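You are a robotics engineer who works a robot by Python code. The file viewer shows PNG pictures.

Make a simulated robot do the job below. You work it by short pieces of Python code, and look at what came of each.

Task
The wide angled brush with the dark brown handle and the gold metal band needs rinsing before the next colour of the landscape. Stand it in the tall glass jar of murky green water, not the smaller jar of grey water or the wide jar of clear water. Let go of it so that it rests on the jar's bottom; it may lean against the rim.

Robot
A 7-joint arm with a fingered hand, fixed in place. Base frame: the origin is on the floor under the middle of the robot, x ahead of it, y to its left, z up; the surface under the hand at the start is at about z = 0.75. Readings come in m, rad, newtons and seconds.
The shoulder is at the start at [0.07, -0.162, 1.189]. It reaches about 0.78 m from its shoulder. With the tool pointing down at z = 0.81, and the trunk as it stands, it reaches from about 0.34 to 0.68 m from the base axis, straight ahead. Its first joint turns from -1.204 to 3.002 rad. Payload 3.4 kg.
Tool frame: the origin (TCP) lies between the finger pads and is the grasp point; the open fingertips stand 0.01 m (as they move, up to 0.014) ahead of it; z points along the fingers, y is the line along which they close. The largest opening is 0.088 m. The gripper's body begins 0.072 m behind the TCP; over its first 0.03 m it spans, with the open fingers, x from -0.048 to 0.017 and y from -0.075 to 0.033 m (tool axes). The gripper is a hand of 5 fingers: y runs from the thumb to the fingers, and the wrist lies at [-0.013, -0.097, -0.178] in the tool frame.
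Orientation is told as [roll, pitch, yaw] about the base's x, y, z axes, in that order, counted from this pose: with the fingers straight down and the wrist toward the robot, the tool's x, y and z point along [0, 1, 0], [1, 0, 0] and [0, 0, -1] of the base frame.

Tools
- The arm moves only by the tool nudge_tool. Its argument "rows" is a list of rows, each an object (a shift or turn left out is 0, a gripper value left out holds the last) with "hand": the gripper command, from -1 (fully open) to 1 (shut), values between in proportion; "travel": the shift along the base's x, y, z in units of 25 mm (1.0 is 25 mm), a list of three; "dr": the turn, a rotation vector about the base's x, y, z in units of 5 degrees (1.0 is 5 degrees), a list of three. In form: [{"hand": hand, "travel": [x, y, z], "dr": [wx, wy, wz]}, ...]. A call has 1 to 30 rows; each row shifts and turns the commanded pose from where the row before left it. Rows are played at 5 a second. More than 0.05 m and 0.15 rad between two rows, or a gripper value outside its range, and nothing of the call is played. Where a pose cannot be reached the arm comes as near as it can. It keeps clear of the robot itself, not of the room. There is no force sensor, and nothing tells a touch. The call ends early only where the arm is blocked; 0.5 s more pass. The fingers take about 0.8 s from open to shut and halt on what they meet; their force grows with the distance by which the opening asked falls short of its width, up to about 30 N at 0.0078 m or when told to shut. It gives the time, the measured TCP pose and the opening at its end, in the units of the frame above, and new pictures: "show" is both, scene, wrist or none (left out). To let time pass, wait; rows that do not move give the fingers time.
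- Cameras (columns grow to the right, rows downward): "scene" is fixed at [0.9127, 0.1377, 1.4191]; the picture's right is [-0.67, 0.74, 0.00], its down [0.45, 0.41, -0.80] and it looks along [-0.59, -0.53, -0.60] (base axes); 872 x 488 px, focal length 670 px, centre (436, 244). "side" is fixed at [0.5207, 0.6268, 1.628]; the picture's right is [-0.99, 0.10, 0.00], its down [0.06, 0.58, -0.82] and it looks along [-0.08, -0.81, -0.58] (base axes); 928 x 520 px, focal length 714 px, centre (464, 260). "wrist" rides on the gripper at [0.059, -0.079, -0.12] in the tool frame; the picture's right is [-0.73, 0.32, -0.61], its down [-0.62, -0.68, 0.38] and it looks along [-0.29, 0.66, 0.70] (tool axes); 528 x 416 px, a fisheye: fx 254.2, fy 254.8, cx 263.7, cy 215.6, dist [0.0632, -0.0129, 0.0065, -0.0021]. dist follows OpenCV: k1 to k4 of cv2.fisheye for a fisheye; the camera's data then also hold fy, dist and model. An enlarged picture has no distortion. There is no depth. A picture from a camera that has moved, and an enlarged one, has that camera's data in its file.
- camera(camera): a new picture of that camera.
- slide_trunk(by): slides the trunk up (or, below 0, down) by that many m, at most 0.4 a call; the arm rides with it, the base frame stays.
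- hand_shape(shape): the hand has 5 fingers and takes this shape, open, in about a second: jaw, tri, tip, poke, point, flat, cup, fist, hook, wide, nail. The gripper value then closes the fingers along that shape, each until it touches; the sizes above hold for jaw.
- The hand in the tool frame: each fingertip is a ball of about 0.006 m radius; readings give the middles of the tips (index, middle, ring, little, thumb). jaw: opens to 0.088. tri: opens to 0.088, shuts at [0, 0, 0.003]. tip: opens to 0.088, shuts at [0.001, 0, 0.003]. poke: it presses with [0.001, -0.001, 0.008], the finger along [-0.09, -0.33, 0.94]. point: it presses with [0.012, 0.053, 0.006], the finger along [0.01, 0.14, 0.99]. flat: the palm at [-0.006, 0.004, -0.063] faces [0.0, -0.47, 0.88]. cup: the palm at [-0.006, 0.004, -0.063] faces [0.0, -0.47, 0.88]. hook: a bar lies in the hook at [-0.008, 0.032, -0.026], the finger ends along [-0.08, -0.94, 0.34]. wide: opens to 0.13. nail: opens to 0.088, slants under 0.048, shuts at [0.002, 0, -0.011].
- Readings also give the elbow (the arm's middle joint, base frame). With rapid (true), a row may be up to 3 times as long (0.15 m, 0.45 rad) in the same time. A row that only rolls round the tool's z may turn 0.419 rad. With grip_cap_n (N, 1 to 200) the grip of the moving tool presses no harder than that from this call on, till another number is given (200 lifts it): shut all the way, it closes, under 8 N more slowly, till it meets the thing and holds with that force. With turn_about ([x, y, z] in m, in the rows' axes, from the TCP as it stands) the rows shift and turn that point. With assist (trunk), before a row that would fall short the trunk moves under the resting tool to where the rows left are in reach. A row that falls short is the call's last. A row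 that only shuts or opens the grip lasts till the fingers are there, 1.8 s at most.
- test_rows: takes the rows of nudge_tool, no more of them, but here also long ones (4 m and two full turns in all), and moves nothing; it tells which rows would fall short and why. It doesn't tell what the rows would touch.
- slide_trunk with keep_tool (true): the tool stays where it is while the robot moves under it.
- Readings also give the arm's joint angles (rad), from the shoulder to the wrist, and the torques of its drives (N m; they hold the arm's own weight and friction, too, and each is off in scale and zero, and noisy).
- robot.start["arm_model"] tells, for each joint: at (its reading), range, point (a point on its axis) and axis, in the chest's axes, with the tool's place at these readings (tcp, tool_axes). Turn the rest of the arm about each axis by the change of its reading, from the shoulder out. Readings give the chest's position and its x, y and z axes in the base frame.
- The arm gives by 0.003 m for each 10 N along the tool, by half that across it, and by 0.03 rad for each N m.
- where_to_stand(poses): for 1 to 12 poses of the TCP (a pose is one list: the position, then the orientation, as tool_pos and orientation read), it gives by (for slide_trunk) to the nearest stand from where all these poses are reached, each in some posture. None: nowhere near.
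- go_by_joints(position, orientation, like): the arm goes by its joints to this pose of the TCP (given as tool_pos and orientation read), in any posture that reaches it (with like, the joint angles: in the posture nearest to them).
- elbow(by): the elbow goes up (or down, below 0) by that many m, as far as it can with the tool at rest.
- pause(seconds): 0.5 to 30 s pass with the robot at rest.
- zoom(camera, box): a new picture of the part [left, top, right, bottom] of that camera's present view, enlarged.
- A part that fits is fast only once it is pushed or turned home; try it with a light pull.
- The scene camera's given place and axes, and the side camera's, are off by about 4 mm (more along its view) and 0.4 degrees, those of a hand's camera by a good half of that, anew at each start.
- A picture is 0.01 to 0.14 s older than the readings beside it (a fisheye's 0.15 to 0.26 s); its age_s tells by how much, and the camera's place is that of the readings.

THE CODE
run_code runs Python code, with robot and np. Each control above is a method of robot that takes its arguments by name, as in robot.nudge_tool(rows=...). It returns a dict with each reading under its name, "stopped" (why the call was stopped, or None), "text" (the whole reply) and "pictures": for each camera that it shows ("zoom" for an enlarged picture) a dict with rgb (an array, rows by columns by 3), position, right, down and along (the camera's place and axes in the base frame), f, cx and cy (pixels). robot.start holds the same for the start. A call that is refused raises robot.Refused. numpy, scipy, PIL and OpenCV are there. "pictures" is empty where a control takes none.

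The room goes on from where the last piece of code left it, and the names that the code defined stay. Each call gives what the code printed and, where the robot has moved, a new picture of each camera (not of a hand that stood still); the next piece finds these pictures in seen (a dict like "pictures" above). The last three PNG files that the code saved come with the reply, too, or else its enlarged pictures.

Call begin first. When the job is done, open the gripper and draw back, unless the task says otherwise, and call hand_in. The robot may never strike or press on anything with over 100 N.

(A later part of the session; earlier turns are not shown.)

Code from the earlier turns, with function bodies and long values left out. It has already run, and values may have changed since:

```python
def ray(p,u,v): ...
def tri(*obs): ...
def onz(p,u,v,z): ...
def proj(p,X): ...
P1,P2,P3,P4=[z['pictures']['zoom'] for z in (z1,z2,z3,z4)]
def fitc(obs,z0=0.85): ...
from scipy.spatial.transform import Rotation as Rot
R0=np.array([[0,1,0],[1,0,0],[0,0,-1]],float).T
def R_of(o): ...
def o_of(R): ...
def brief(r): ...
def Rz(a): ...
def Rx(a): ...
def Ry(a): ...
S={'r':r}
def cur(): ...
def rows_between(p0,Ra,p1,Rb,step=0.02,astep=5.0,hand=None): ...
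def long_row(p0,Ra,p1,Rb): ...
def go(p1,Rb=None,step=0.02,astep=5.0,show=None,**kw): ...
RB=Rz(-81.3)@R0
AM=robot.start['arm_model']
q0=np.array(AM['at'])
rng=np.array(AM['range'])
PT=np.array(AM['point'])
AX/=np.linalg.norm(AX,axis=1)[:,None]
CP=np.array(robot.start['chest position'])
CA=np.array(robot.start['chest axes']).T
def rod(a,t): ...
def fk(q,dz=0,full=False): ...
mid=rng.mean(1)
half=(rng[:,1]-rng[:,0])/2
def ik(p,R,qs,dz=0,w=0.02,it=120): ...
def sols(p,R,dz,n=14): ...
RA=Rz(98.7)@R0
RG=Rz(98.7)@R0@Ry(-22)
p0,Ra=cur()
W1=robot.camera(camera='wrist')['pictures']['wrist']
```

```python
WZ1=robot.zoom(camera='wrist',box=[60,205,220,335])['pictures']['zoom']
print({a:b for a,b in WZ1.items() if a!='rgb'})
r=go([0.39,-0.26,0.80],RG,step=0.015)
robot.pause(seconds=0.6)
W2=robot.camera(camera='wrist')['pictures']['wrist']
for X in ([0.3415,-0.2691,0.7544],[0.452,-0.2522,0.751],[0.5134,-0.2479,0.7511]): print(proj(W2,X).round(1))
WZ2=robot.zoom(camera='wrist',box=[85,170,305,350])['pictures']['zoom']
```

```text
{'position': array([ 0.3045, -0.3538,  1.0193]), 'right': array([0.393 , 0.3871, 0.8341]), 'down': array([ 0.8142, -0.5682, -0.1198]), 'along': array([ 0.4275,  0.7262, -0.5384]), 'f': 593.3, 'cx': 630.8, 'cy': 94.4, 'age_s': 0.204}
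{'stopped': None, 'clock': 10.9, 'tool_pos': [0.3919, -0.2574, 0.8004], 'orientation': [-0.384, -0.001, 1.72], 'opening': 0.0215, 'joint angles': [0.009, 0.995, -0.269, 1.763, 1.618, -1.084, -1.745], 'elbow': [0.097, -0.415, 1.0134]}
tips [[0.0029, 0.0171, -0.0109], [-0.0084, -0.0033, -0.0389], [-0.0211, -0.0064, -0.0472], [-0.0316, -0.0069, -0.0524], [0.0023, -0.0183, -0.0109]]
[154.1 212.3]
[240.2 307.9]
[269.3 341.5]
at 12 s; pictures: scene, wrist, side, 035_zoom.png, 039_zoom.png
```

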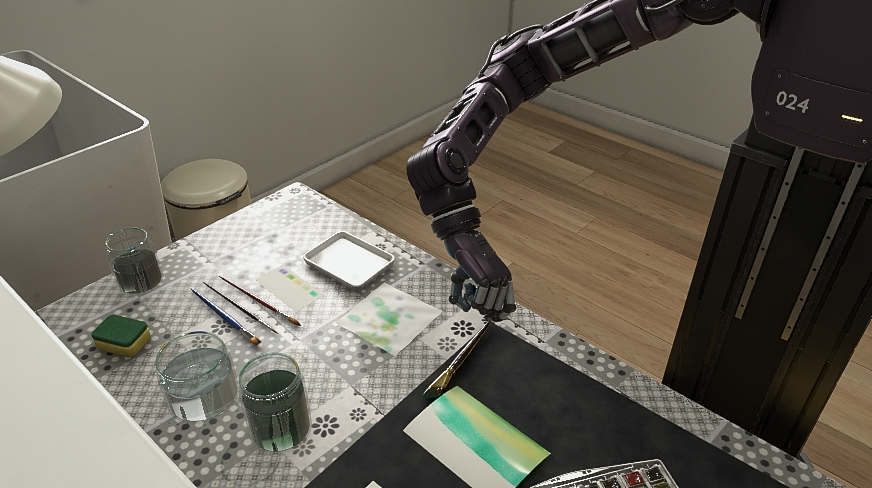

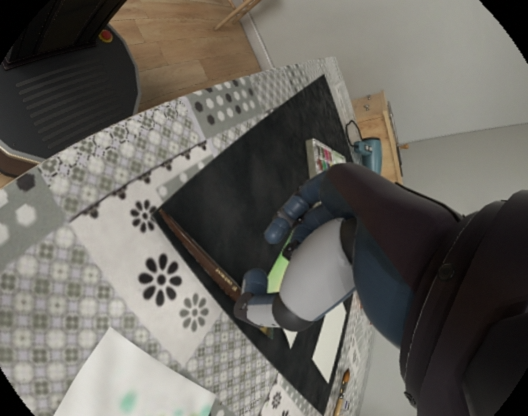

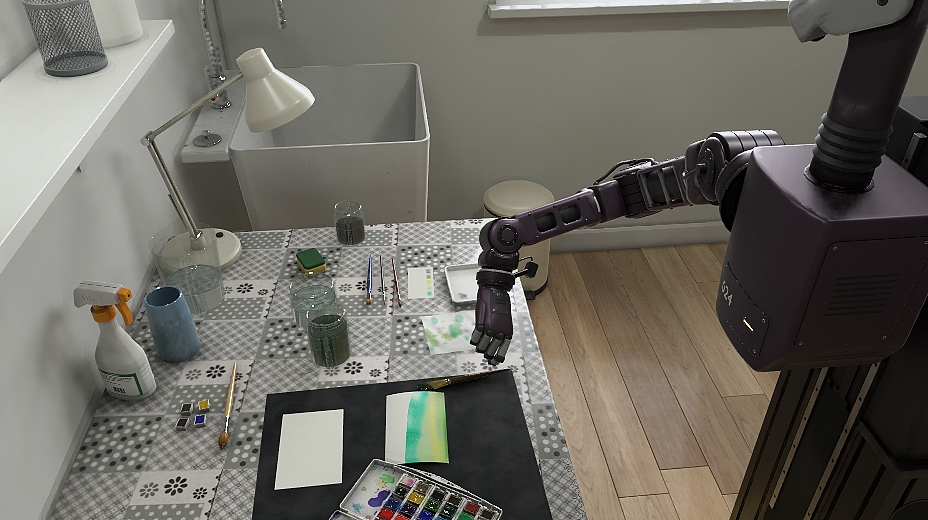

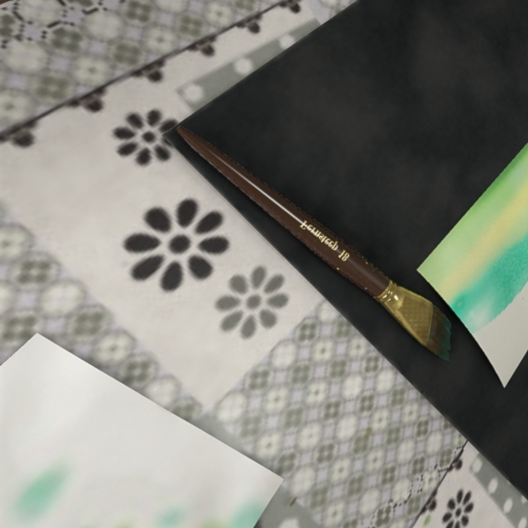

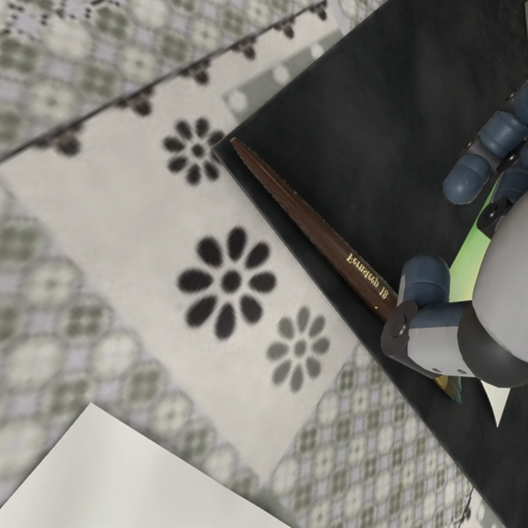

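```python
pts={'end':[(548,74),(773,185),(178,129),(232,139)],
'flower':[(426,117),(624,156),(180,244),(231,281)],
'flower2':[(363,179),(489,175),(253,302),(300,348)],
'tip':[(258,400),(137,296),(449,361),(461,403)],
'txt0':[(461,175),(558,215),(302,224),(348,257)],
'txt1':[(423,217),(463,232),(348,259),(387,297)],
'tissue':[(345,45),(626,43),(38,334),(91,402)],
'ferrule':[(377,280),(368,270),(386,293),None]}
cams=[P1,P2,WZ1,WZ2]
for k,v in pts.items():
    ob=[(c,*u) for c,u in zip(cams,v) if u]
    print(k,'all',*tri(*ob))
    if v[3]: print('    wrist only',*tri(*ob[2:]),' side+w2',*tri(ob[1],ob[3]),' scene+w2',*tri(ob[0],ob[3]))
p,R=cur()
for t in S['r']['fingertips']:
    X=p+R@np.array(t);print(X.round(4),proj(WZ2,X).round(1))
ZS=robot.zoom(camera='scene',box=[430,260,550,360])['pictures']['zoom']
ZD=robot.zoom(camera='side',box=[440,315,560,400])['pictures']['zoom']
for t in S['r']['fingertips']:
    X=p+R@np.array(t);print(proj(ZS,X).round(1),proj(ZD,X).round(1))
```

```text
end all [ 0.3429 -0.2665  0.7573] [0.0034, 0.003, 0.0009, 0.0006]
    wrist only [ 0.3435 -0.2644  0.754 ] [0.0003, 0.0003]  side+w2 [ 0.3431 -0.2648  0.7547] [0.0001, 0.0001]  scene+w2 [ 0.3422 -0.2686  0.7596] [0.0009, 0.0009]
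flower all [ 0.3798 -0.2899  0.7485] [0.0036, 0.0023, 0.0011, 0.0008]
    wrist only [ 0.3807 -0.288   0.7451] [0.0, 0.0]  side+w2 [ 0.38   -0.2886  0.7465] [0.0, 0.0]  scene+w2 [ 0.3793 -0.2916  0.7502] [0.0018, 0.0018]
flower2 all [ 0.4171 -0.2863  0.7485] [0.0036, 0.0024, 0.0009, 0.0008]
    wrist only [ 0.4179 -0.2849  0.7465] [0.0, 0.0]  side+w2 [ 0.4176 -0.2849  0.7467] [0.0002, 0.0002]  scene+w2 [ 0.4164 -0.288   0.75  ] [0.0019, 0.0019]
tip all [ 0.5143 -0.2446  0.7545] [0.0032, 0.0022, 0.0008, 0.0008]
    wrist only [ 0.5162 -0.2429  0.7525] [0.0001, 0.0001]  side+w2 [ 0.5147 -0.2432  0.7531] [0.0004, 0.0004]  scene+w2 [ 0.5132 -0.2462  0.7553] [0.0017, 0.0017]
txt0 all [ 0.4022 -0.2569  0.7601] [0.0027, 0.002, 0.0009, 0.0005]
    wrist only [ 0.4032 -0.2552  0.7579] [0.0001, 0.0001]  side+w2 [ 0.4025 -0.2557  0.7586] [0.0002, 0.0002]  scene+w2 [ 0.4015 -0.2585  0.7612] [0.0011, 0.0011]
txt1 all [ 0.4277 -0.2526  0.7617] [0.003, 0.0028, 0.0009, 0.0004]
    wrist only [ 0.4298 -0.2508  0.7589] [0.0002, 0.0002]  side+w2 [ 0.4285 -0.2513  0.7597] [0.0006, 0.0006]  scene+w2 [ 0.4264 -0.2547  0.7631] [0.0007, 0.0007]
tissue all [ 0.3733 -0.3337  0.7499] [0.0038, 0.0027, 0.0008, 0.0009]
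    wrist only [ 0.3746 -0.3326  0.7457] [0.0, 0.0]  side+w2 [ 0.3737 -0.3328  0.7473] [0.0001, 0.0001]  scene+w2 [ 0.3727 -0.335   0.7521] [0.0019, 0.0019]
ferrule all [ 0.4551 -0.2475  0.7574] [0.0036, 0.0043, 0.0018]
[ 0.3827 -0.2415  0.8094] [458.7 178.9]
[ 0.3857 -0.2617  0.8396] [534.8 226. ]
[ 0.3947 -0.2635  0.8521] [591.1 256.3]
[ 0.4025 -0.2628  0.8608] [635.1 277. ]
[ 0.3885 -0.2764  0.8096] [420.9 274.5]
[446.8 271.7] [418.6 251.2]
[386.1 160. ] [400.1 119.3]
[361.  138.3] [367.1  82.4]
[345.2 128.5] [339.2  61.2]
[333.8 223.3] [381.  166.4]
at 12 s; pictures: 041_zoom.png, 042_zoom.png
```

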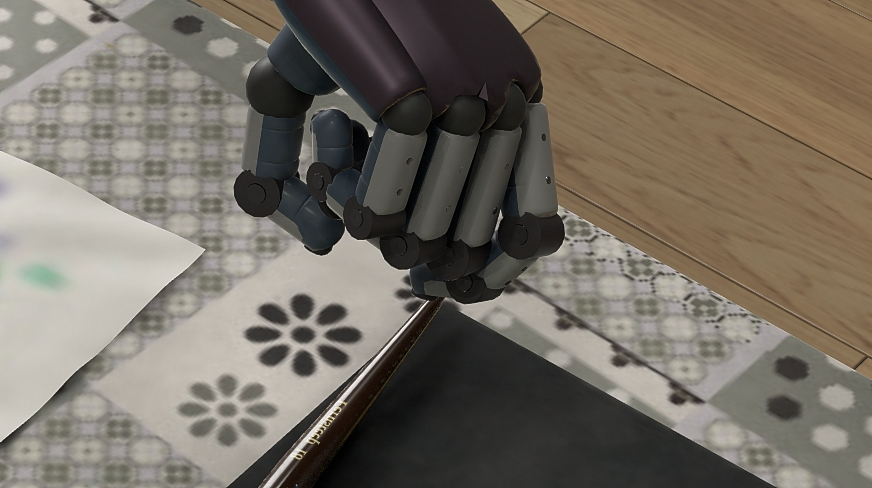

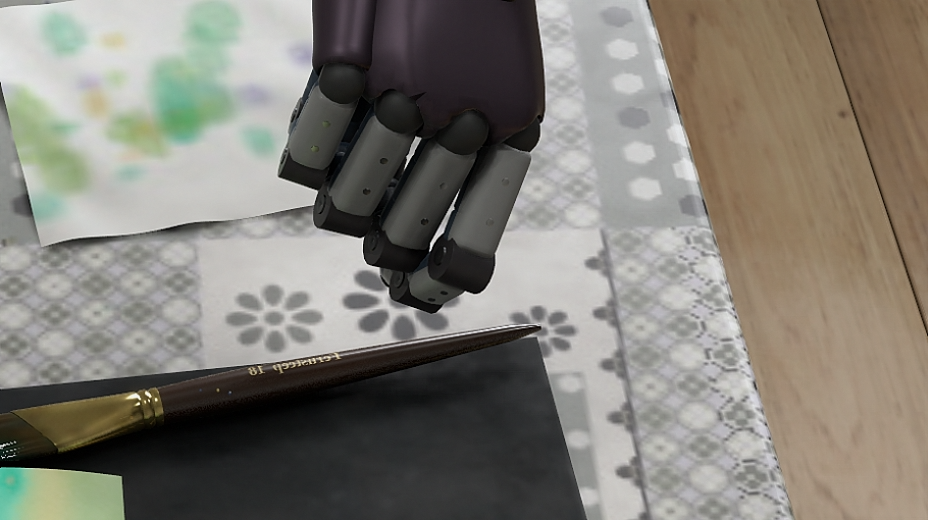

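```python
p,R=cur();T=[p+R@np.array(t) for t in S['r']['fingertips']]
print('thumb',T[4].round(4),tri((ZS,322,229),(WZ2,425,279)))
print('index',T[0].round(4),tri((ZS,431,279),(WZ2,462,186)),tri((ZD,404,266),(WZ2,462,186)))
print('flower',tri((ZS,303,334),(WZ2,231,281)),tri((ZD,272,318),(WZ2,300,348)))
robot.zoom(camera='wrist',box=[225,195,315,315])
robot.zoom(camera='scene',box=[440,280,520,330])
robot.zoom(camera='side',box=[465,335,525,380]);
```

```text
thumb [ 0.3885 -0.2764  0.8096] (array([ 0.3915, -0.2767,  0.8095]), [0.0011, 0.0011])
index [ 0.3827 -0.2415  0.8094] (array([ 0.3864, -0.2424,  0.8092]), [0.0013, 0.0013]) (array([ 0.3873, -0.2386,  0.8073]), [0.0003, 0.0003])
flower (array([ 0.379 , -0.2916,  0.7505]), [0.0016, 0.0016]) (array([ 0.4179, -0.2849,  0.7465]), [0.0001, 0.0001])
at 12 s; pictures: 043_zoom.png, 044_zoom.png, 045_zoom.png
```

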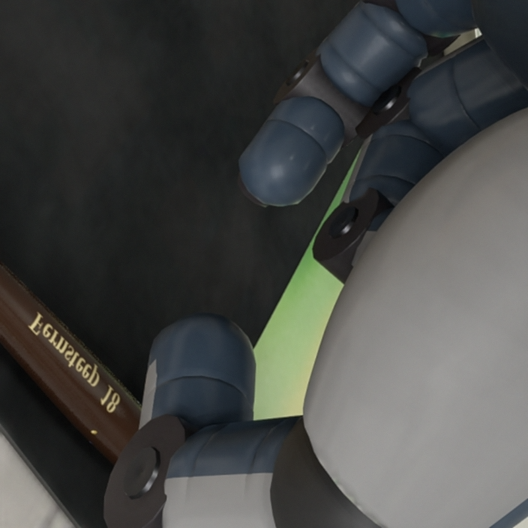

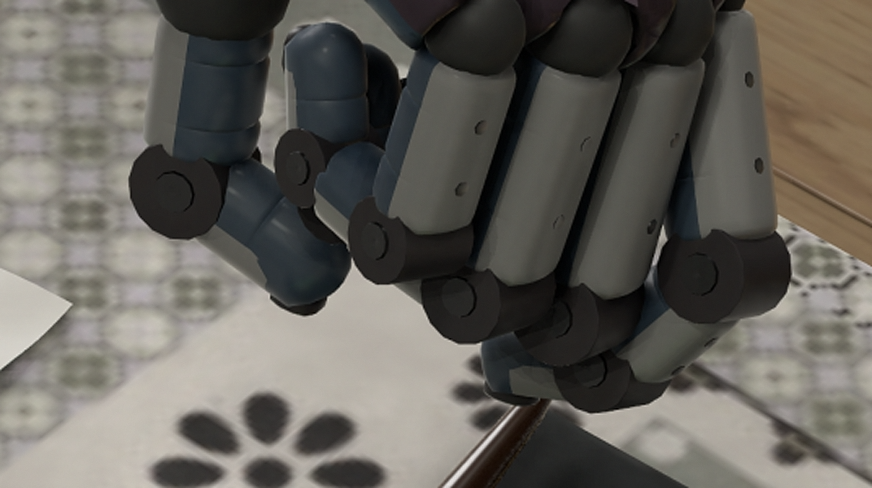

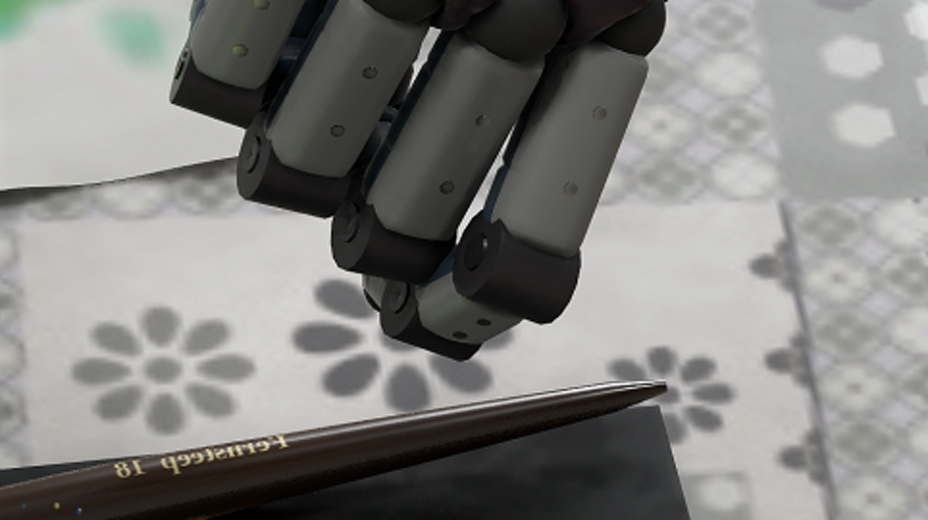

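```python
PIN=np.array([0.0026,-0.0006,-0.0109])
RG=Rz(99.3)@R0@Ry(-22)
def pinch():
    p,R=cur();return p+R@PIN
def gop(P,R=None,**kw):
    if R is None: R=cur()[1]
    r=go(np.array(P)-R@PIN,R,**kw);print('pinch',pinch().round(4));return r
gop([0.383,-0.261,0.773],RG,step=0.008)
S['r']=robot.pause(seconds=0.6);print(pinch().round(4))
WZ3=robot.zoom(camera='wrist',box=[165,185,315,335])['pictures']['zoom']
ZS3=robot.zoom(camera='scene',box=[425,290,535,380])['pictures']['zoom']
ZD3=robot.zoom(camera='side',box=[440,340,540,400])['pictures']['zoom']
```

```text
{'stopped': None, 'clock': 13.0, 'tool_pos': [0.388, -0.261, 0.7644], 'orientation': [-0.386, -0.002, 1.728], 'opening': 0.0215, 'joint angles': [0.005, 0.932, -0.3, 1.658, 1.606, -1.068, -1.857], 'elbow': [0.0984, -0.4034, 1.0008]}
tips [[0.0029, 0.0171, -0.0109], [-0.0084, -0.0033, -0.0389], [-0.0211, -0.0064, -0.0472], [-0.0316, -0.0069, -0.0524], [0.0023, -0.0183, -0.0109]]
pinch [ 0.3817 -0.2626  0.7735]
[ 0.3817 -0.2627  0.7737]
at 14 s; pictures: scene, wrist, side, 048_zoom.png, 049_zoom.png, 050_zoom.png
```

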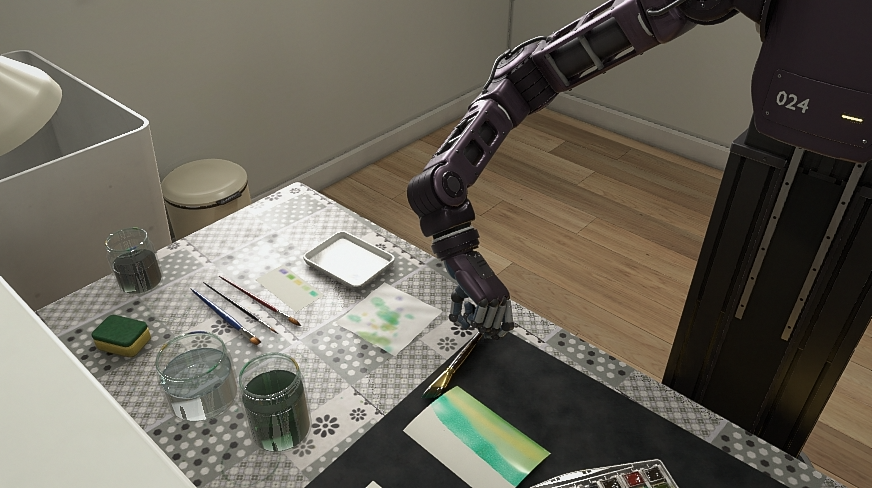

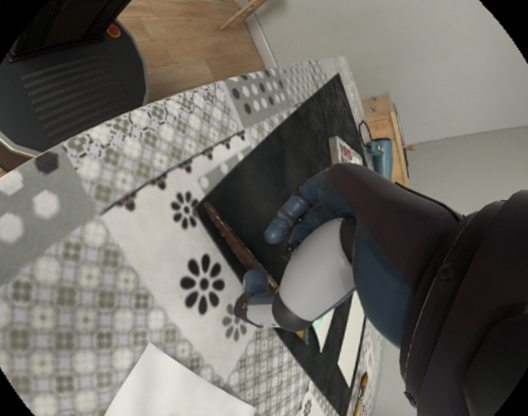

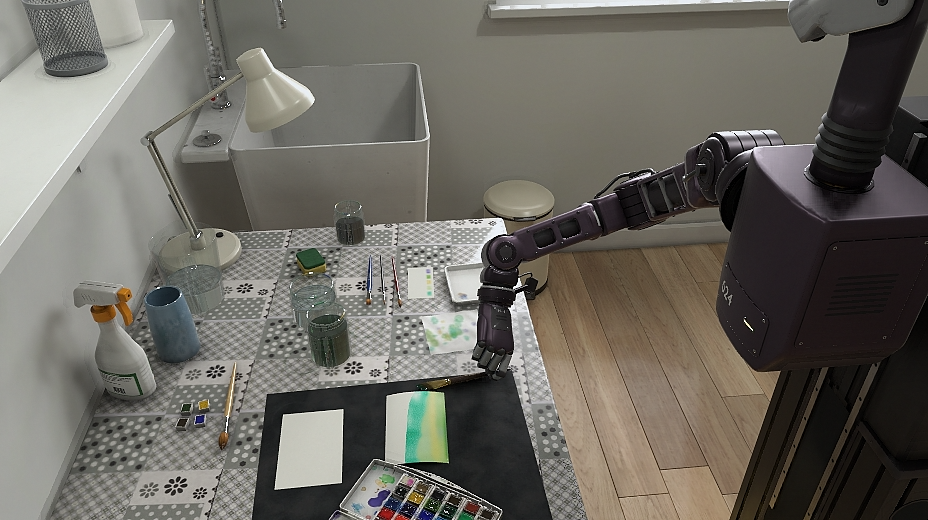

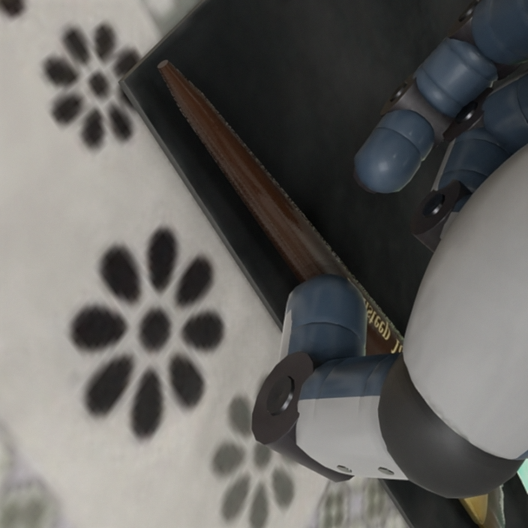

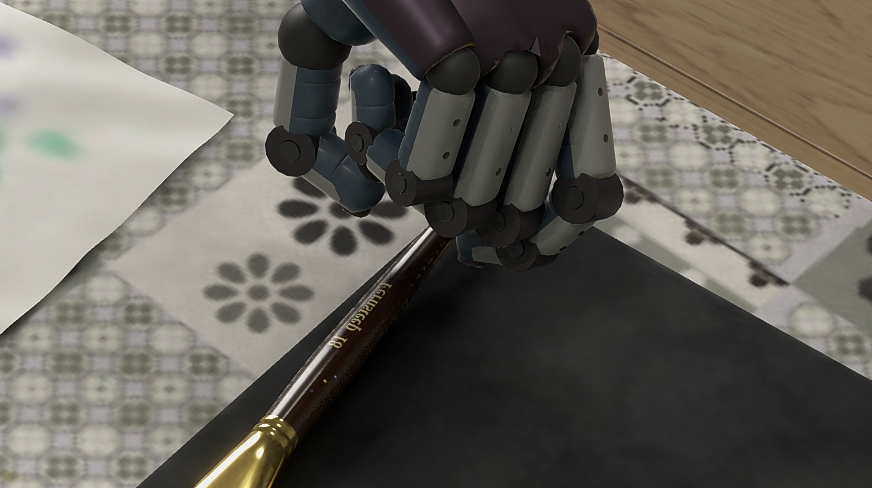

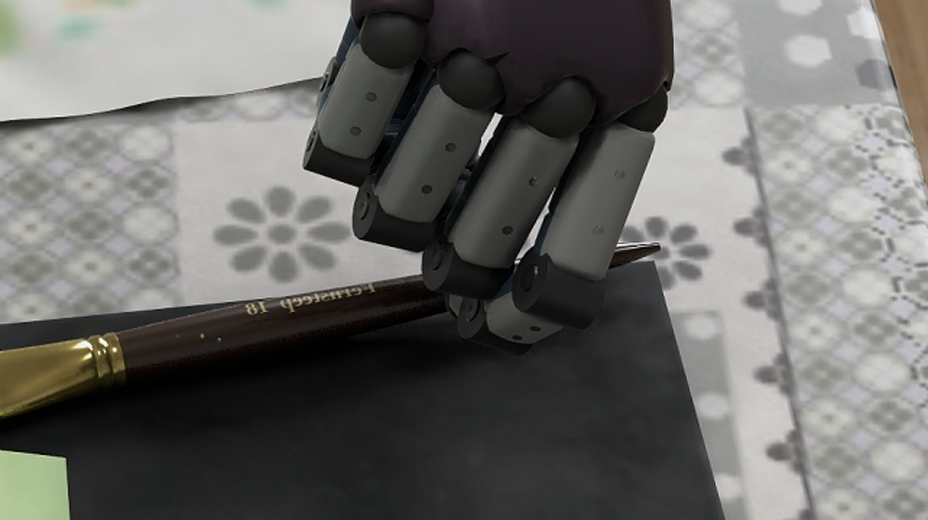

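```python
gop([0.384,-0.2608,0.761],step=0.004)
S['r']=robot.pause(seconds=0.6);print(pinch().round(4),S['r']['joint torques'])
WZ4=robot.zoom(camera='wrist',box=[175,185,315,325])['pictures']['zoom']
ZS4=robot.zoom(camera='scene',box=[435,300,525,365])['pictures']['zoom']
print(proj(WZ4,pinch()),proj(ZS4,pinch()))
```

```text
{'stopped': None, 'clock': 14.8, 'tool_pos': [0.3923, -0.2599, 0.7513], 'orientation': [-0.387, 0.0, 1.726], 'opening': 0.0215, 'joint angles': [0.019, 0.902, -0.316, 1.614, 1.593, -1.063, -1.887], 'elbow': [0.0989, -0.4017, 0.99]}
tips [[0.0029, 0.0171, -0.0109], [-0.0084, -0.0033, -0.0389], [-0.0211, -0.0064, -0.0472], [-0.0316, -0.0069, -0.0524], [0.0023, -0.0183, -0.0109]]
pinch [ 0.3859 -0.2615  0.7604]
[ 0.3858 -0.2614  0.7605] [5.29, 7.84, 3.83, 2.82, 0.5, 0.16, 0.0]
[342.06236765 259.59411366] [418.26298542 271.63495782]
at 15 s; pictures: scene, wrist, side, 054_zoom.png, 055_zoom.png
```

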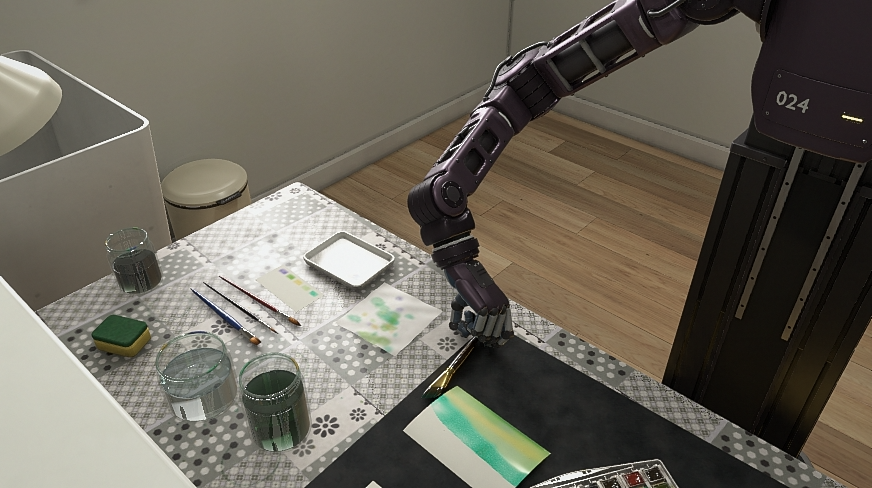

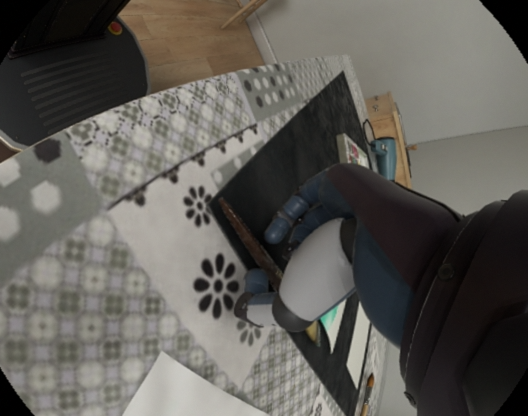

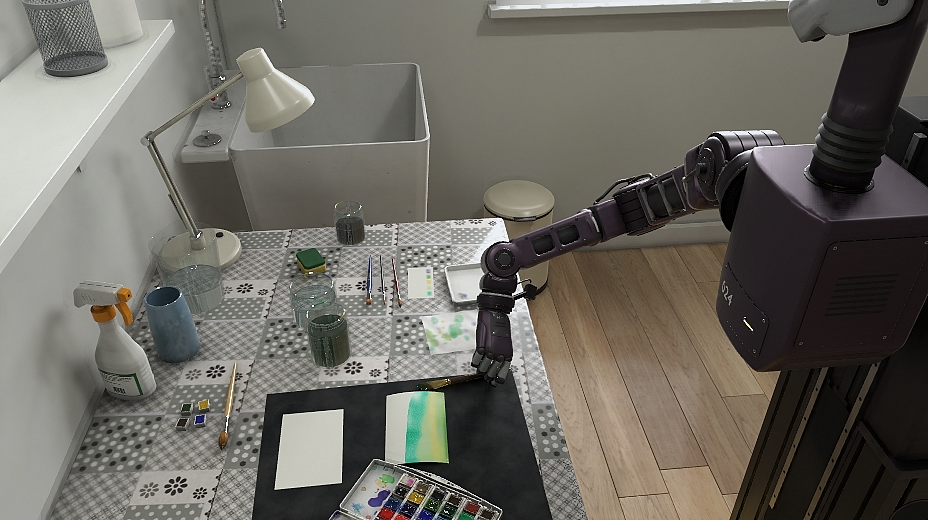

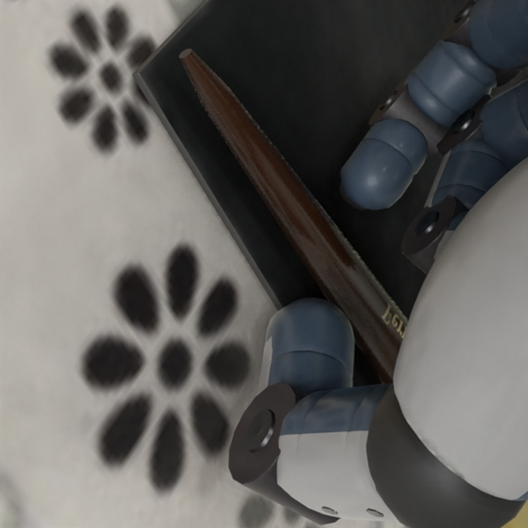

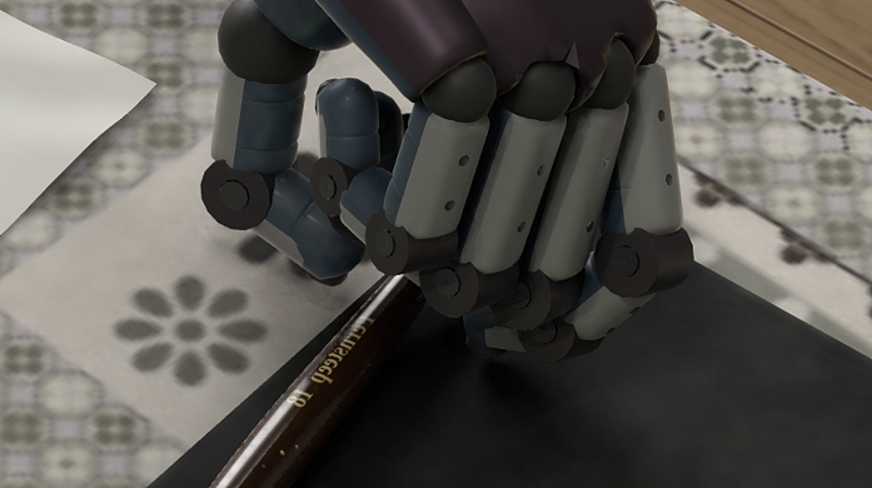

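```python
def shift(d,n=1,**kw):
    r=robot.nudge_tool(rows=[{'travel':[float(a)/n/0.025 for a in d]} for _ in range(n)],**kw);S['r']=r;return r
for i in range(3):
    r=shift([-0.0004,0,-0.0013])
    print(pinch().round(4),r['joint torques'],r['opening'],r['fingertips'][0],r['fingertips'][4],r['stopped'])
WZ5=robot.zoom(camera='wrist',box=[175,185,315,325])['pictures']['zoom']
ZS5=robot.zoom(camera='scene',box=[435,300,525,365])['pictures']['zoom']
```

```text
[ 0.3858 -0.2606  0.7588] [4.65, 6.9, 3.56, 2.72, 0.4, 0.24, 0.03] 0.0215 [0.0029, 0.0171, -0.0109] [0.0023, -0.0183, -0.0109] None
[ 0.3843 -0.2601  0.7581] [4.23, 6.97, 3.52, 1.77, 0.38, 0.17, -0.04] 0.0218 [0.0029, 0.0171, -0.0109] [0.0023, -0.0183, -0.0109] None
[ 0.3824 -0.2603  0.7578] [2.88, 7.2, 2.37, 0.72, 0.05, -0.25, -0.05] 0.0222 [0.0029, 0.0171, -0.0109] [0.0023, -0.0183, -0.0109] None
at 17 s; pictures: scene, wrist, side, 060_zoom.png, 061_zoom.png
```

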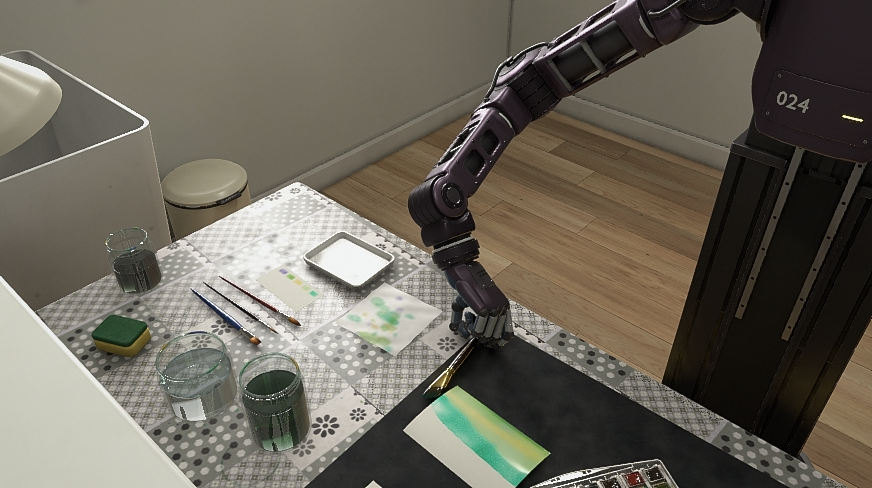

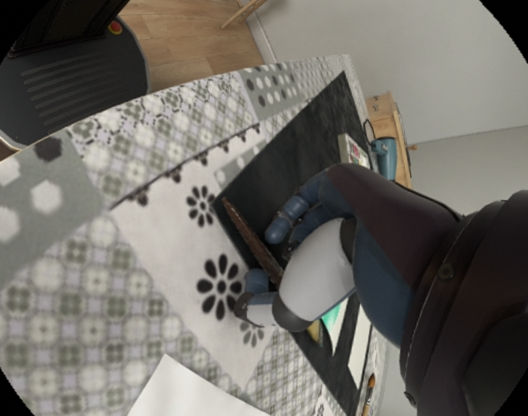

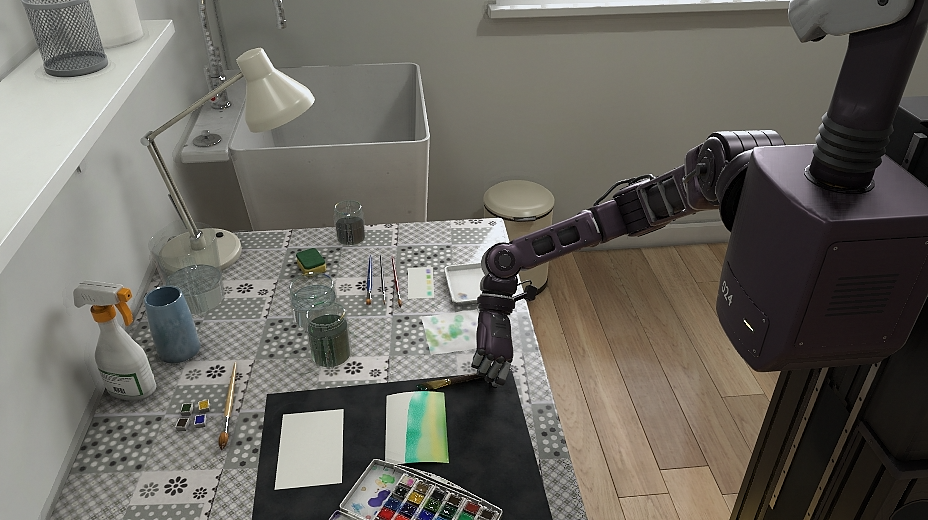

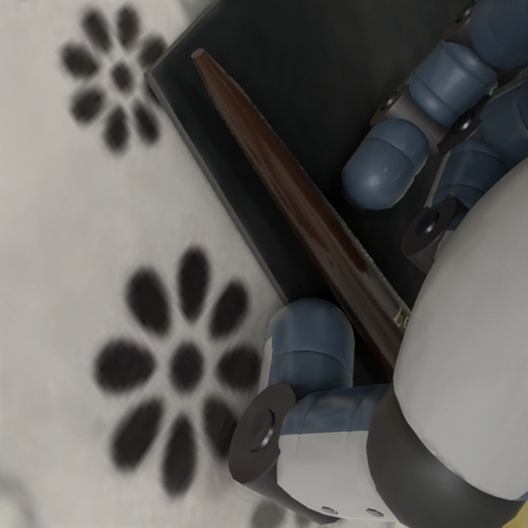

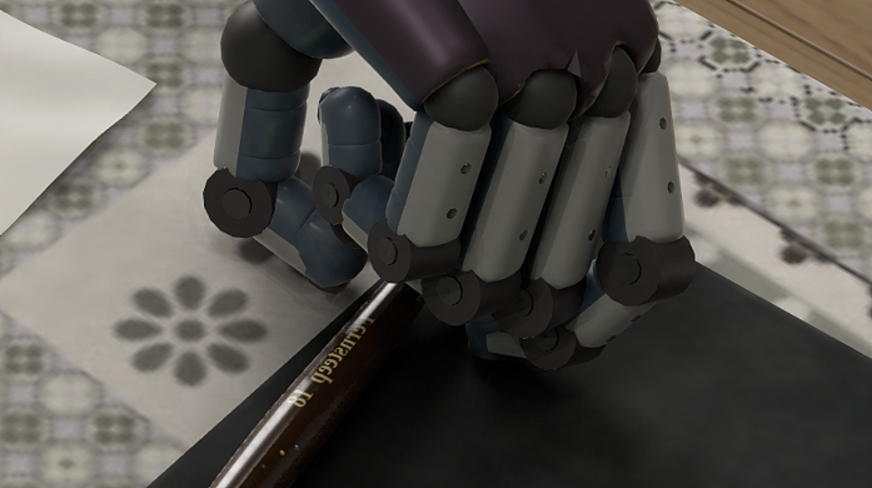

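```python
r=shift([0.0003,0,0.0014]);print(pinch().round(4),r['joint torques'],r['opening'])
r=robot.nudge_tool(rows=[{'hand':1.0}],grip_cap_n=5);S['r']=r;brief(r)
r=robot.pause(seconds=0.6);S['r']=r;brief(r);print(pinch().round(4),r['joint torques'])
WZ6=robot.zoom(camera='wrist',box=[175,185,315,325])['pictures']['zoom']
ZS6=robot.zoom(camera='scene',box=[410,300,530,410])['pictures']['zoom']
```

```text
[ 0.3825 -0.26    0.758 ] [4.29, 7.45, 2.7, 2.68, 0.23, -0.11, 0.06] 0.0219
{'stopped': None, 'clock': 18.3, 'tool_pos': [0.39, -0.2572, 0.7489], 'orientation': [-0.383, -0.002, 1.728], 'opening': 0.008, 'joint angles': [0.016, 0.899, -0.318, 1.611, 1.592, -1.061, -1.89], 'elbow': [0.0975, -0.3966, 0.9914]}
tips [[0.0029, 0.0044, -0.0116], [-0.0067, -0.0027, -0.0384], [-0.0211, -0.0064, -0.0472], [-0.0316, -0.0069, -0.0524], [0.0017, -0.0159, -0.0114]]
{'stopped': None, 'clock': 18.9, 'tool_pos': [0.3898, -0.26, 0.7496], 'orientation': [-0.383, 0.0, 1.728], 'opening': 0.0044, 'joint angles': [0.017, 0.899, -0.318, 1.609, 1.592, -1.061, -1.892], 'elbow': [0.0975, -0.3966, 0.9914]}
tips [[0.0039, 0.0039, -0.0106], [-0.0074, -0.0024, -0.0436], [-0.0208, -0.0068, -0.0495], [-0.0296, -0.0067, -0.0552], [0.0014, -0.013, -0.0122]]
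[ 0.3835 -0.2616  0.7587] [4.14, 6.9, 2.67, 2.68, 0.55, -0.09, 0.05]
at 19 s; pictures: scene, wrist, side, 066_zoom.png, 067_zoom.png
```

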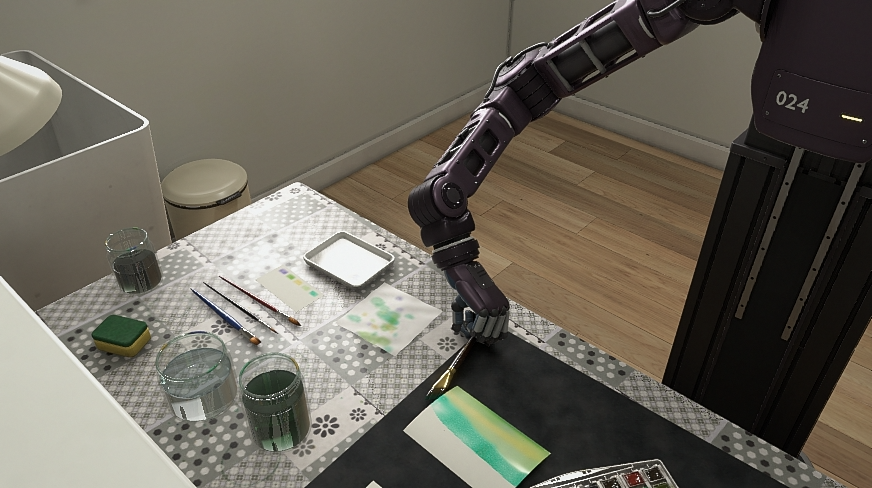

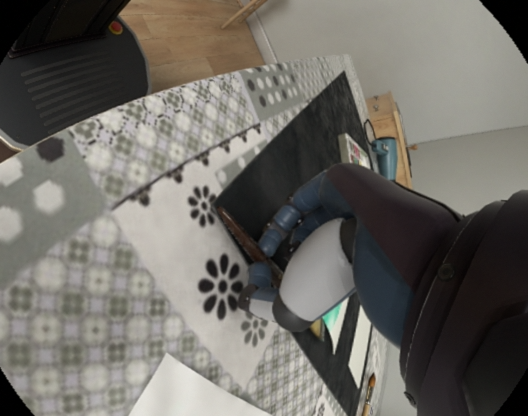

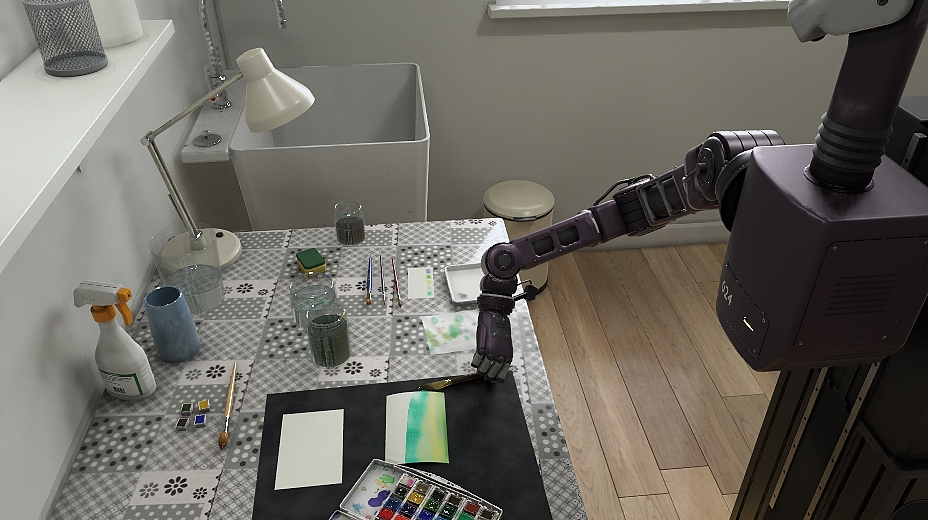

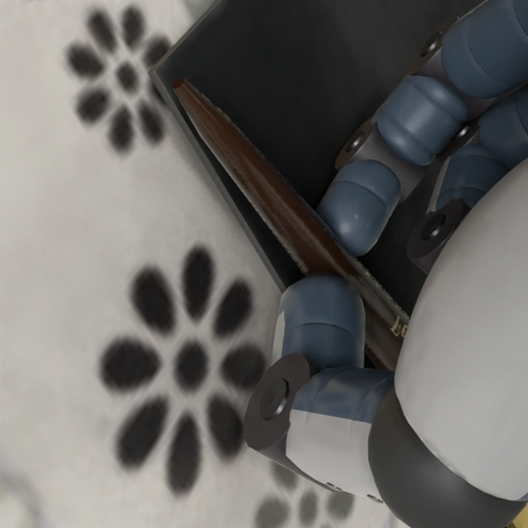

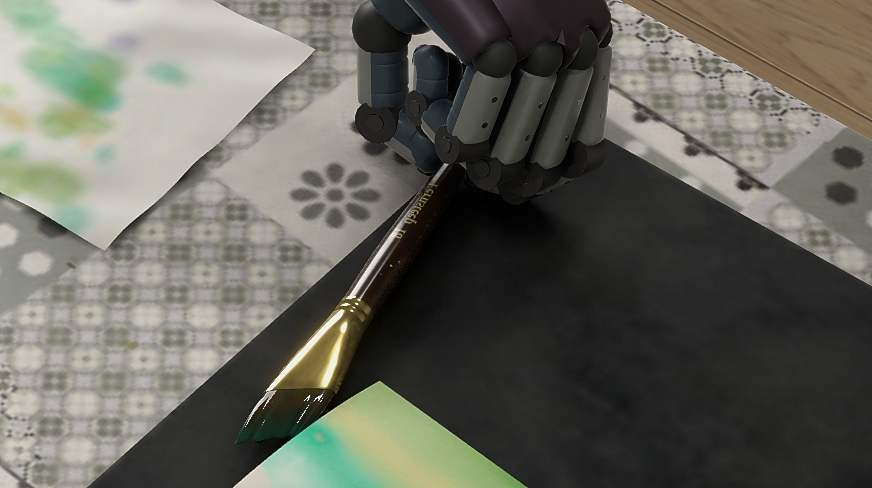

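```python
r=robot.pause(seconds=0.6);S['r']=r;brief(r)
ZD6=robot.zoom(camera='side',box=[400,350,520,410])['pictures']['zoom']
ZS7=robot.zoom(camera='scene',box=[412,365,472,410])['pictures']['zoom']
```

```text
{'stopped': None, 'clock': 19.5, 'tool_pos': [0.3896, -0.2602, 0.7494], 'orientation': [-0.383, 0.0, 1.728], 'opening': 0.0042, 'joint angles': [0.017, 0.899, -0.318, 1.609, 1.592, -1.061, -1.892], 'elbow': [0.0975, -0.3966, 0.9914]}
tips [[0.0039, 0.0039, -0.0106], [-0.0072, -0.0023, -0.0484], [-0.0211, -0.006, -0.0532], [-0.031, -0.0059, -0.0571], [0.0014, -0.013, -0.0122]]
at 19 s; pictures: scene, wrist, side, 070_zoom.png, 071_zoom.png
```

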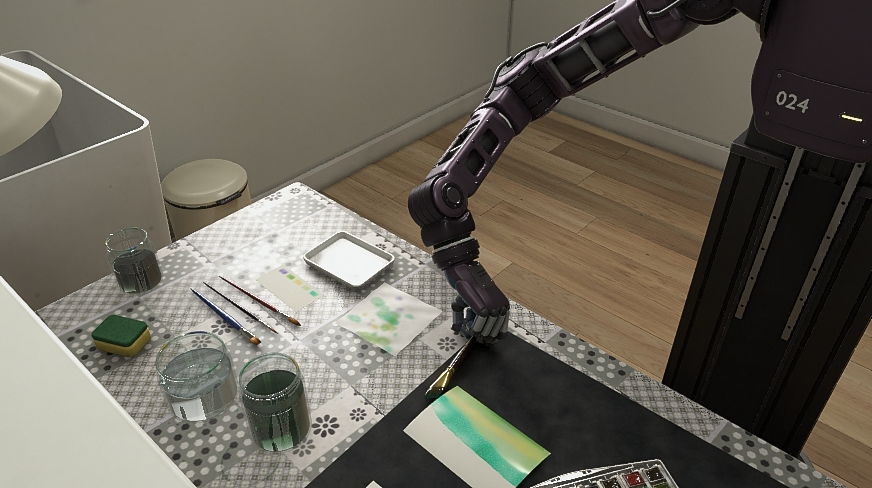

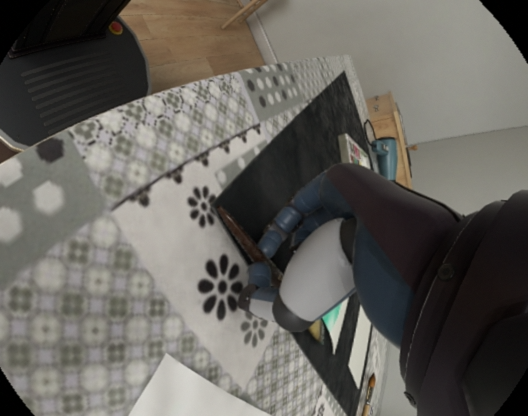

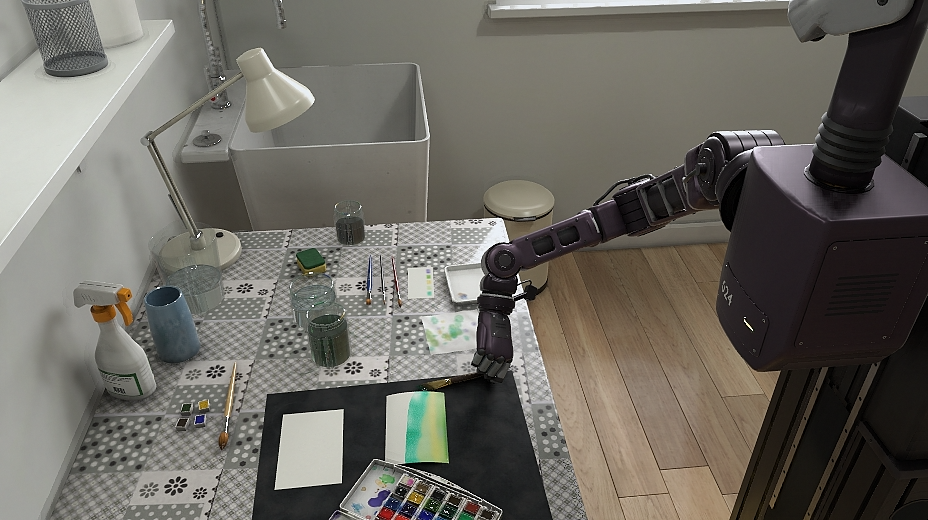

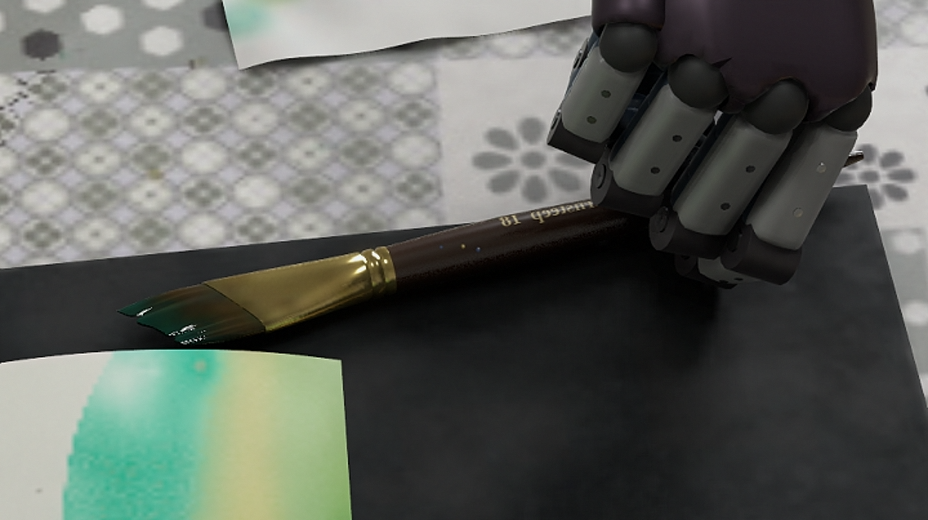

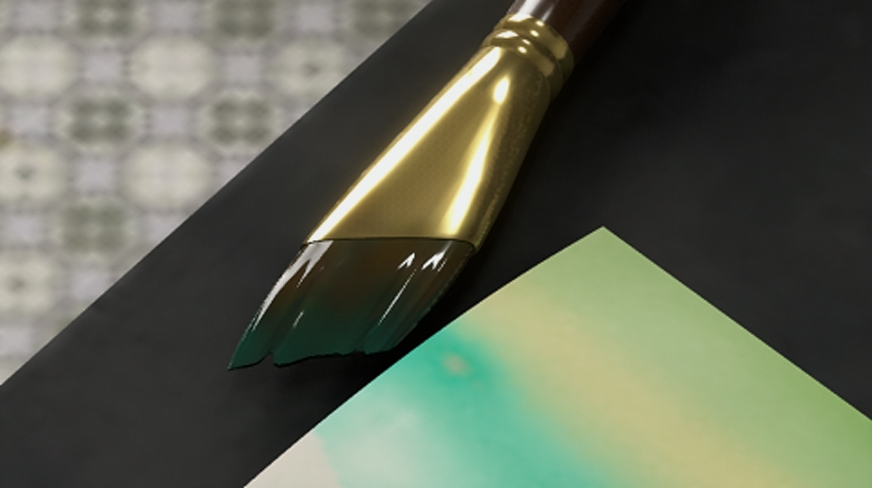

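```python
r=shift([0,-0.003,0.012],n=4);brief(r)
r=robot.pause(seconds=0.8);S['r']=r;brief(r)
WZ8=robot.zoom(camera='wrist',box=[175,185,315,325])['pictures']['zoom']
ZS8=robot.zoom(camera='scene',box=[410,290,530,410])['pictures']['zoom']
ZD8=robot.zoom(camera='side',box=[400,335,530,410])['pictures']['zoom']
```

```text
{'stopped': None, 'clock': 20.7, 'tool_pos': [0.3893, -0.2613, 0.7612], 'orientation': [-0.387, 0.0, 1.729], 'opening': 0.0016, 'joint angles': [0.009, 0.925, -0.302, 1.646, 1.604, -1.068, -1.866], 'elbow': [0.1019, -0.4048, 0.9971]}
tips [[0.0026, 0.004, -0.0106], [-0.007, -0.0035, -0.0446], [-0.0216, -0.0052, -0.0519], [-0.0311, -0.0057, -0.0556], [0.0017, -0.0121, -0.0114]]
{'stopped': None, 'clock': 21.5, 'tool_pos': [0.3893, -0.2614, 0.7611], 'orientation': [-0.384, 0.001, 1.728], 'opening': 0.0014, 'joint angles': [0.009, 0.925, -0.302, 1.644, 1.604, -1.068, -1.866], 'elbow': [0.1019, -0.4048, 0.9971]}
tips [[0.0038, 0.0044, -0.0097], [-0.007, -0.0035, -0.0446], [-0.0216, -0.0052, -0.0519], [-0.0311, -0.0057, -0.0556], [0.0017, -0.0121, -0.0114]]
at 22 s; pictures: scene, wrist, side, 075_zoom.png, 076_zoom.png, 077_zoom.png
```

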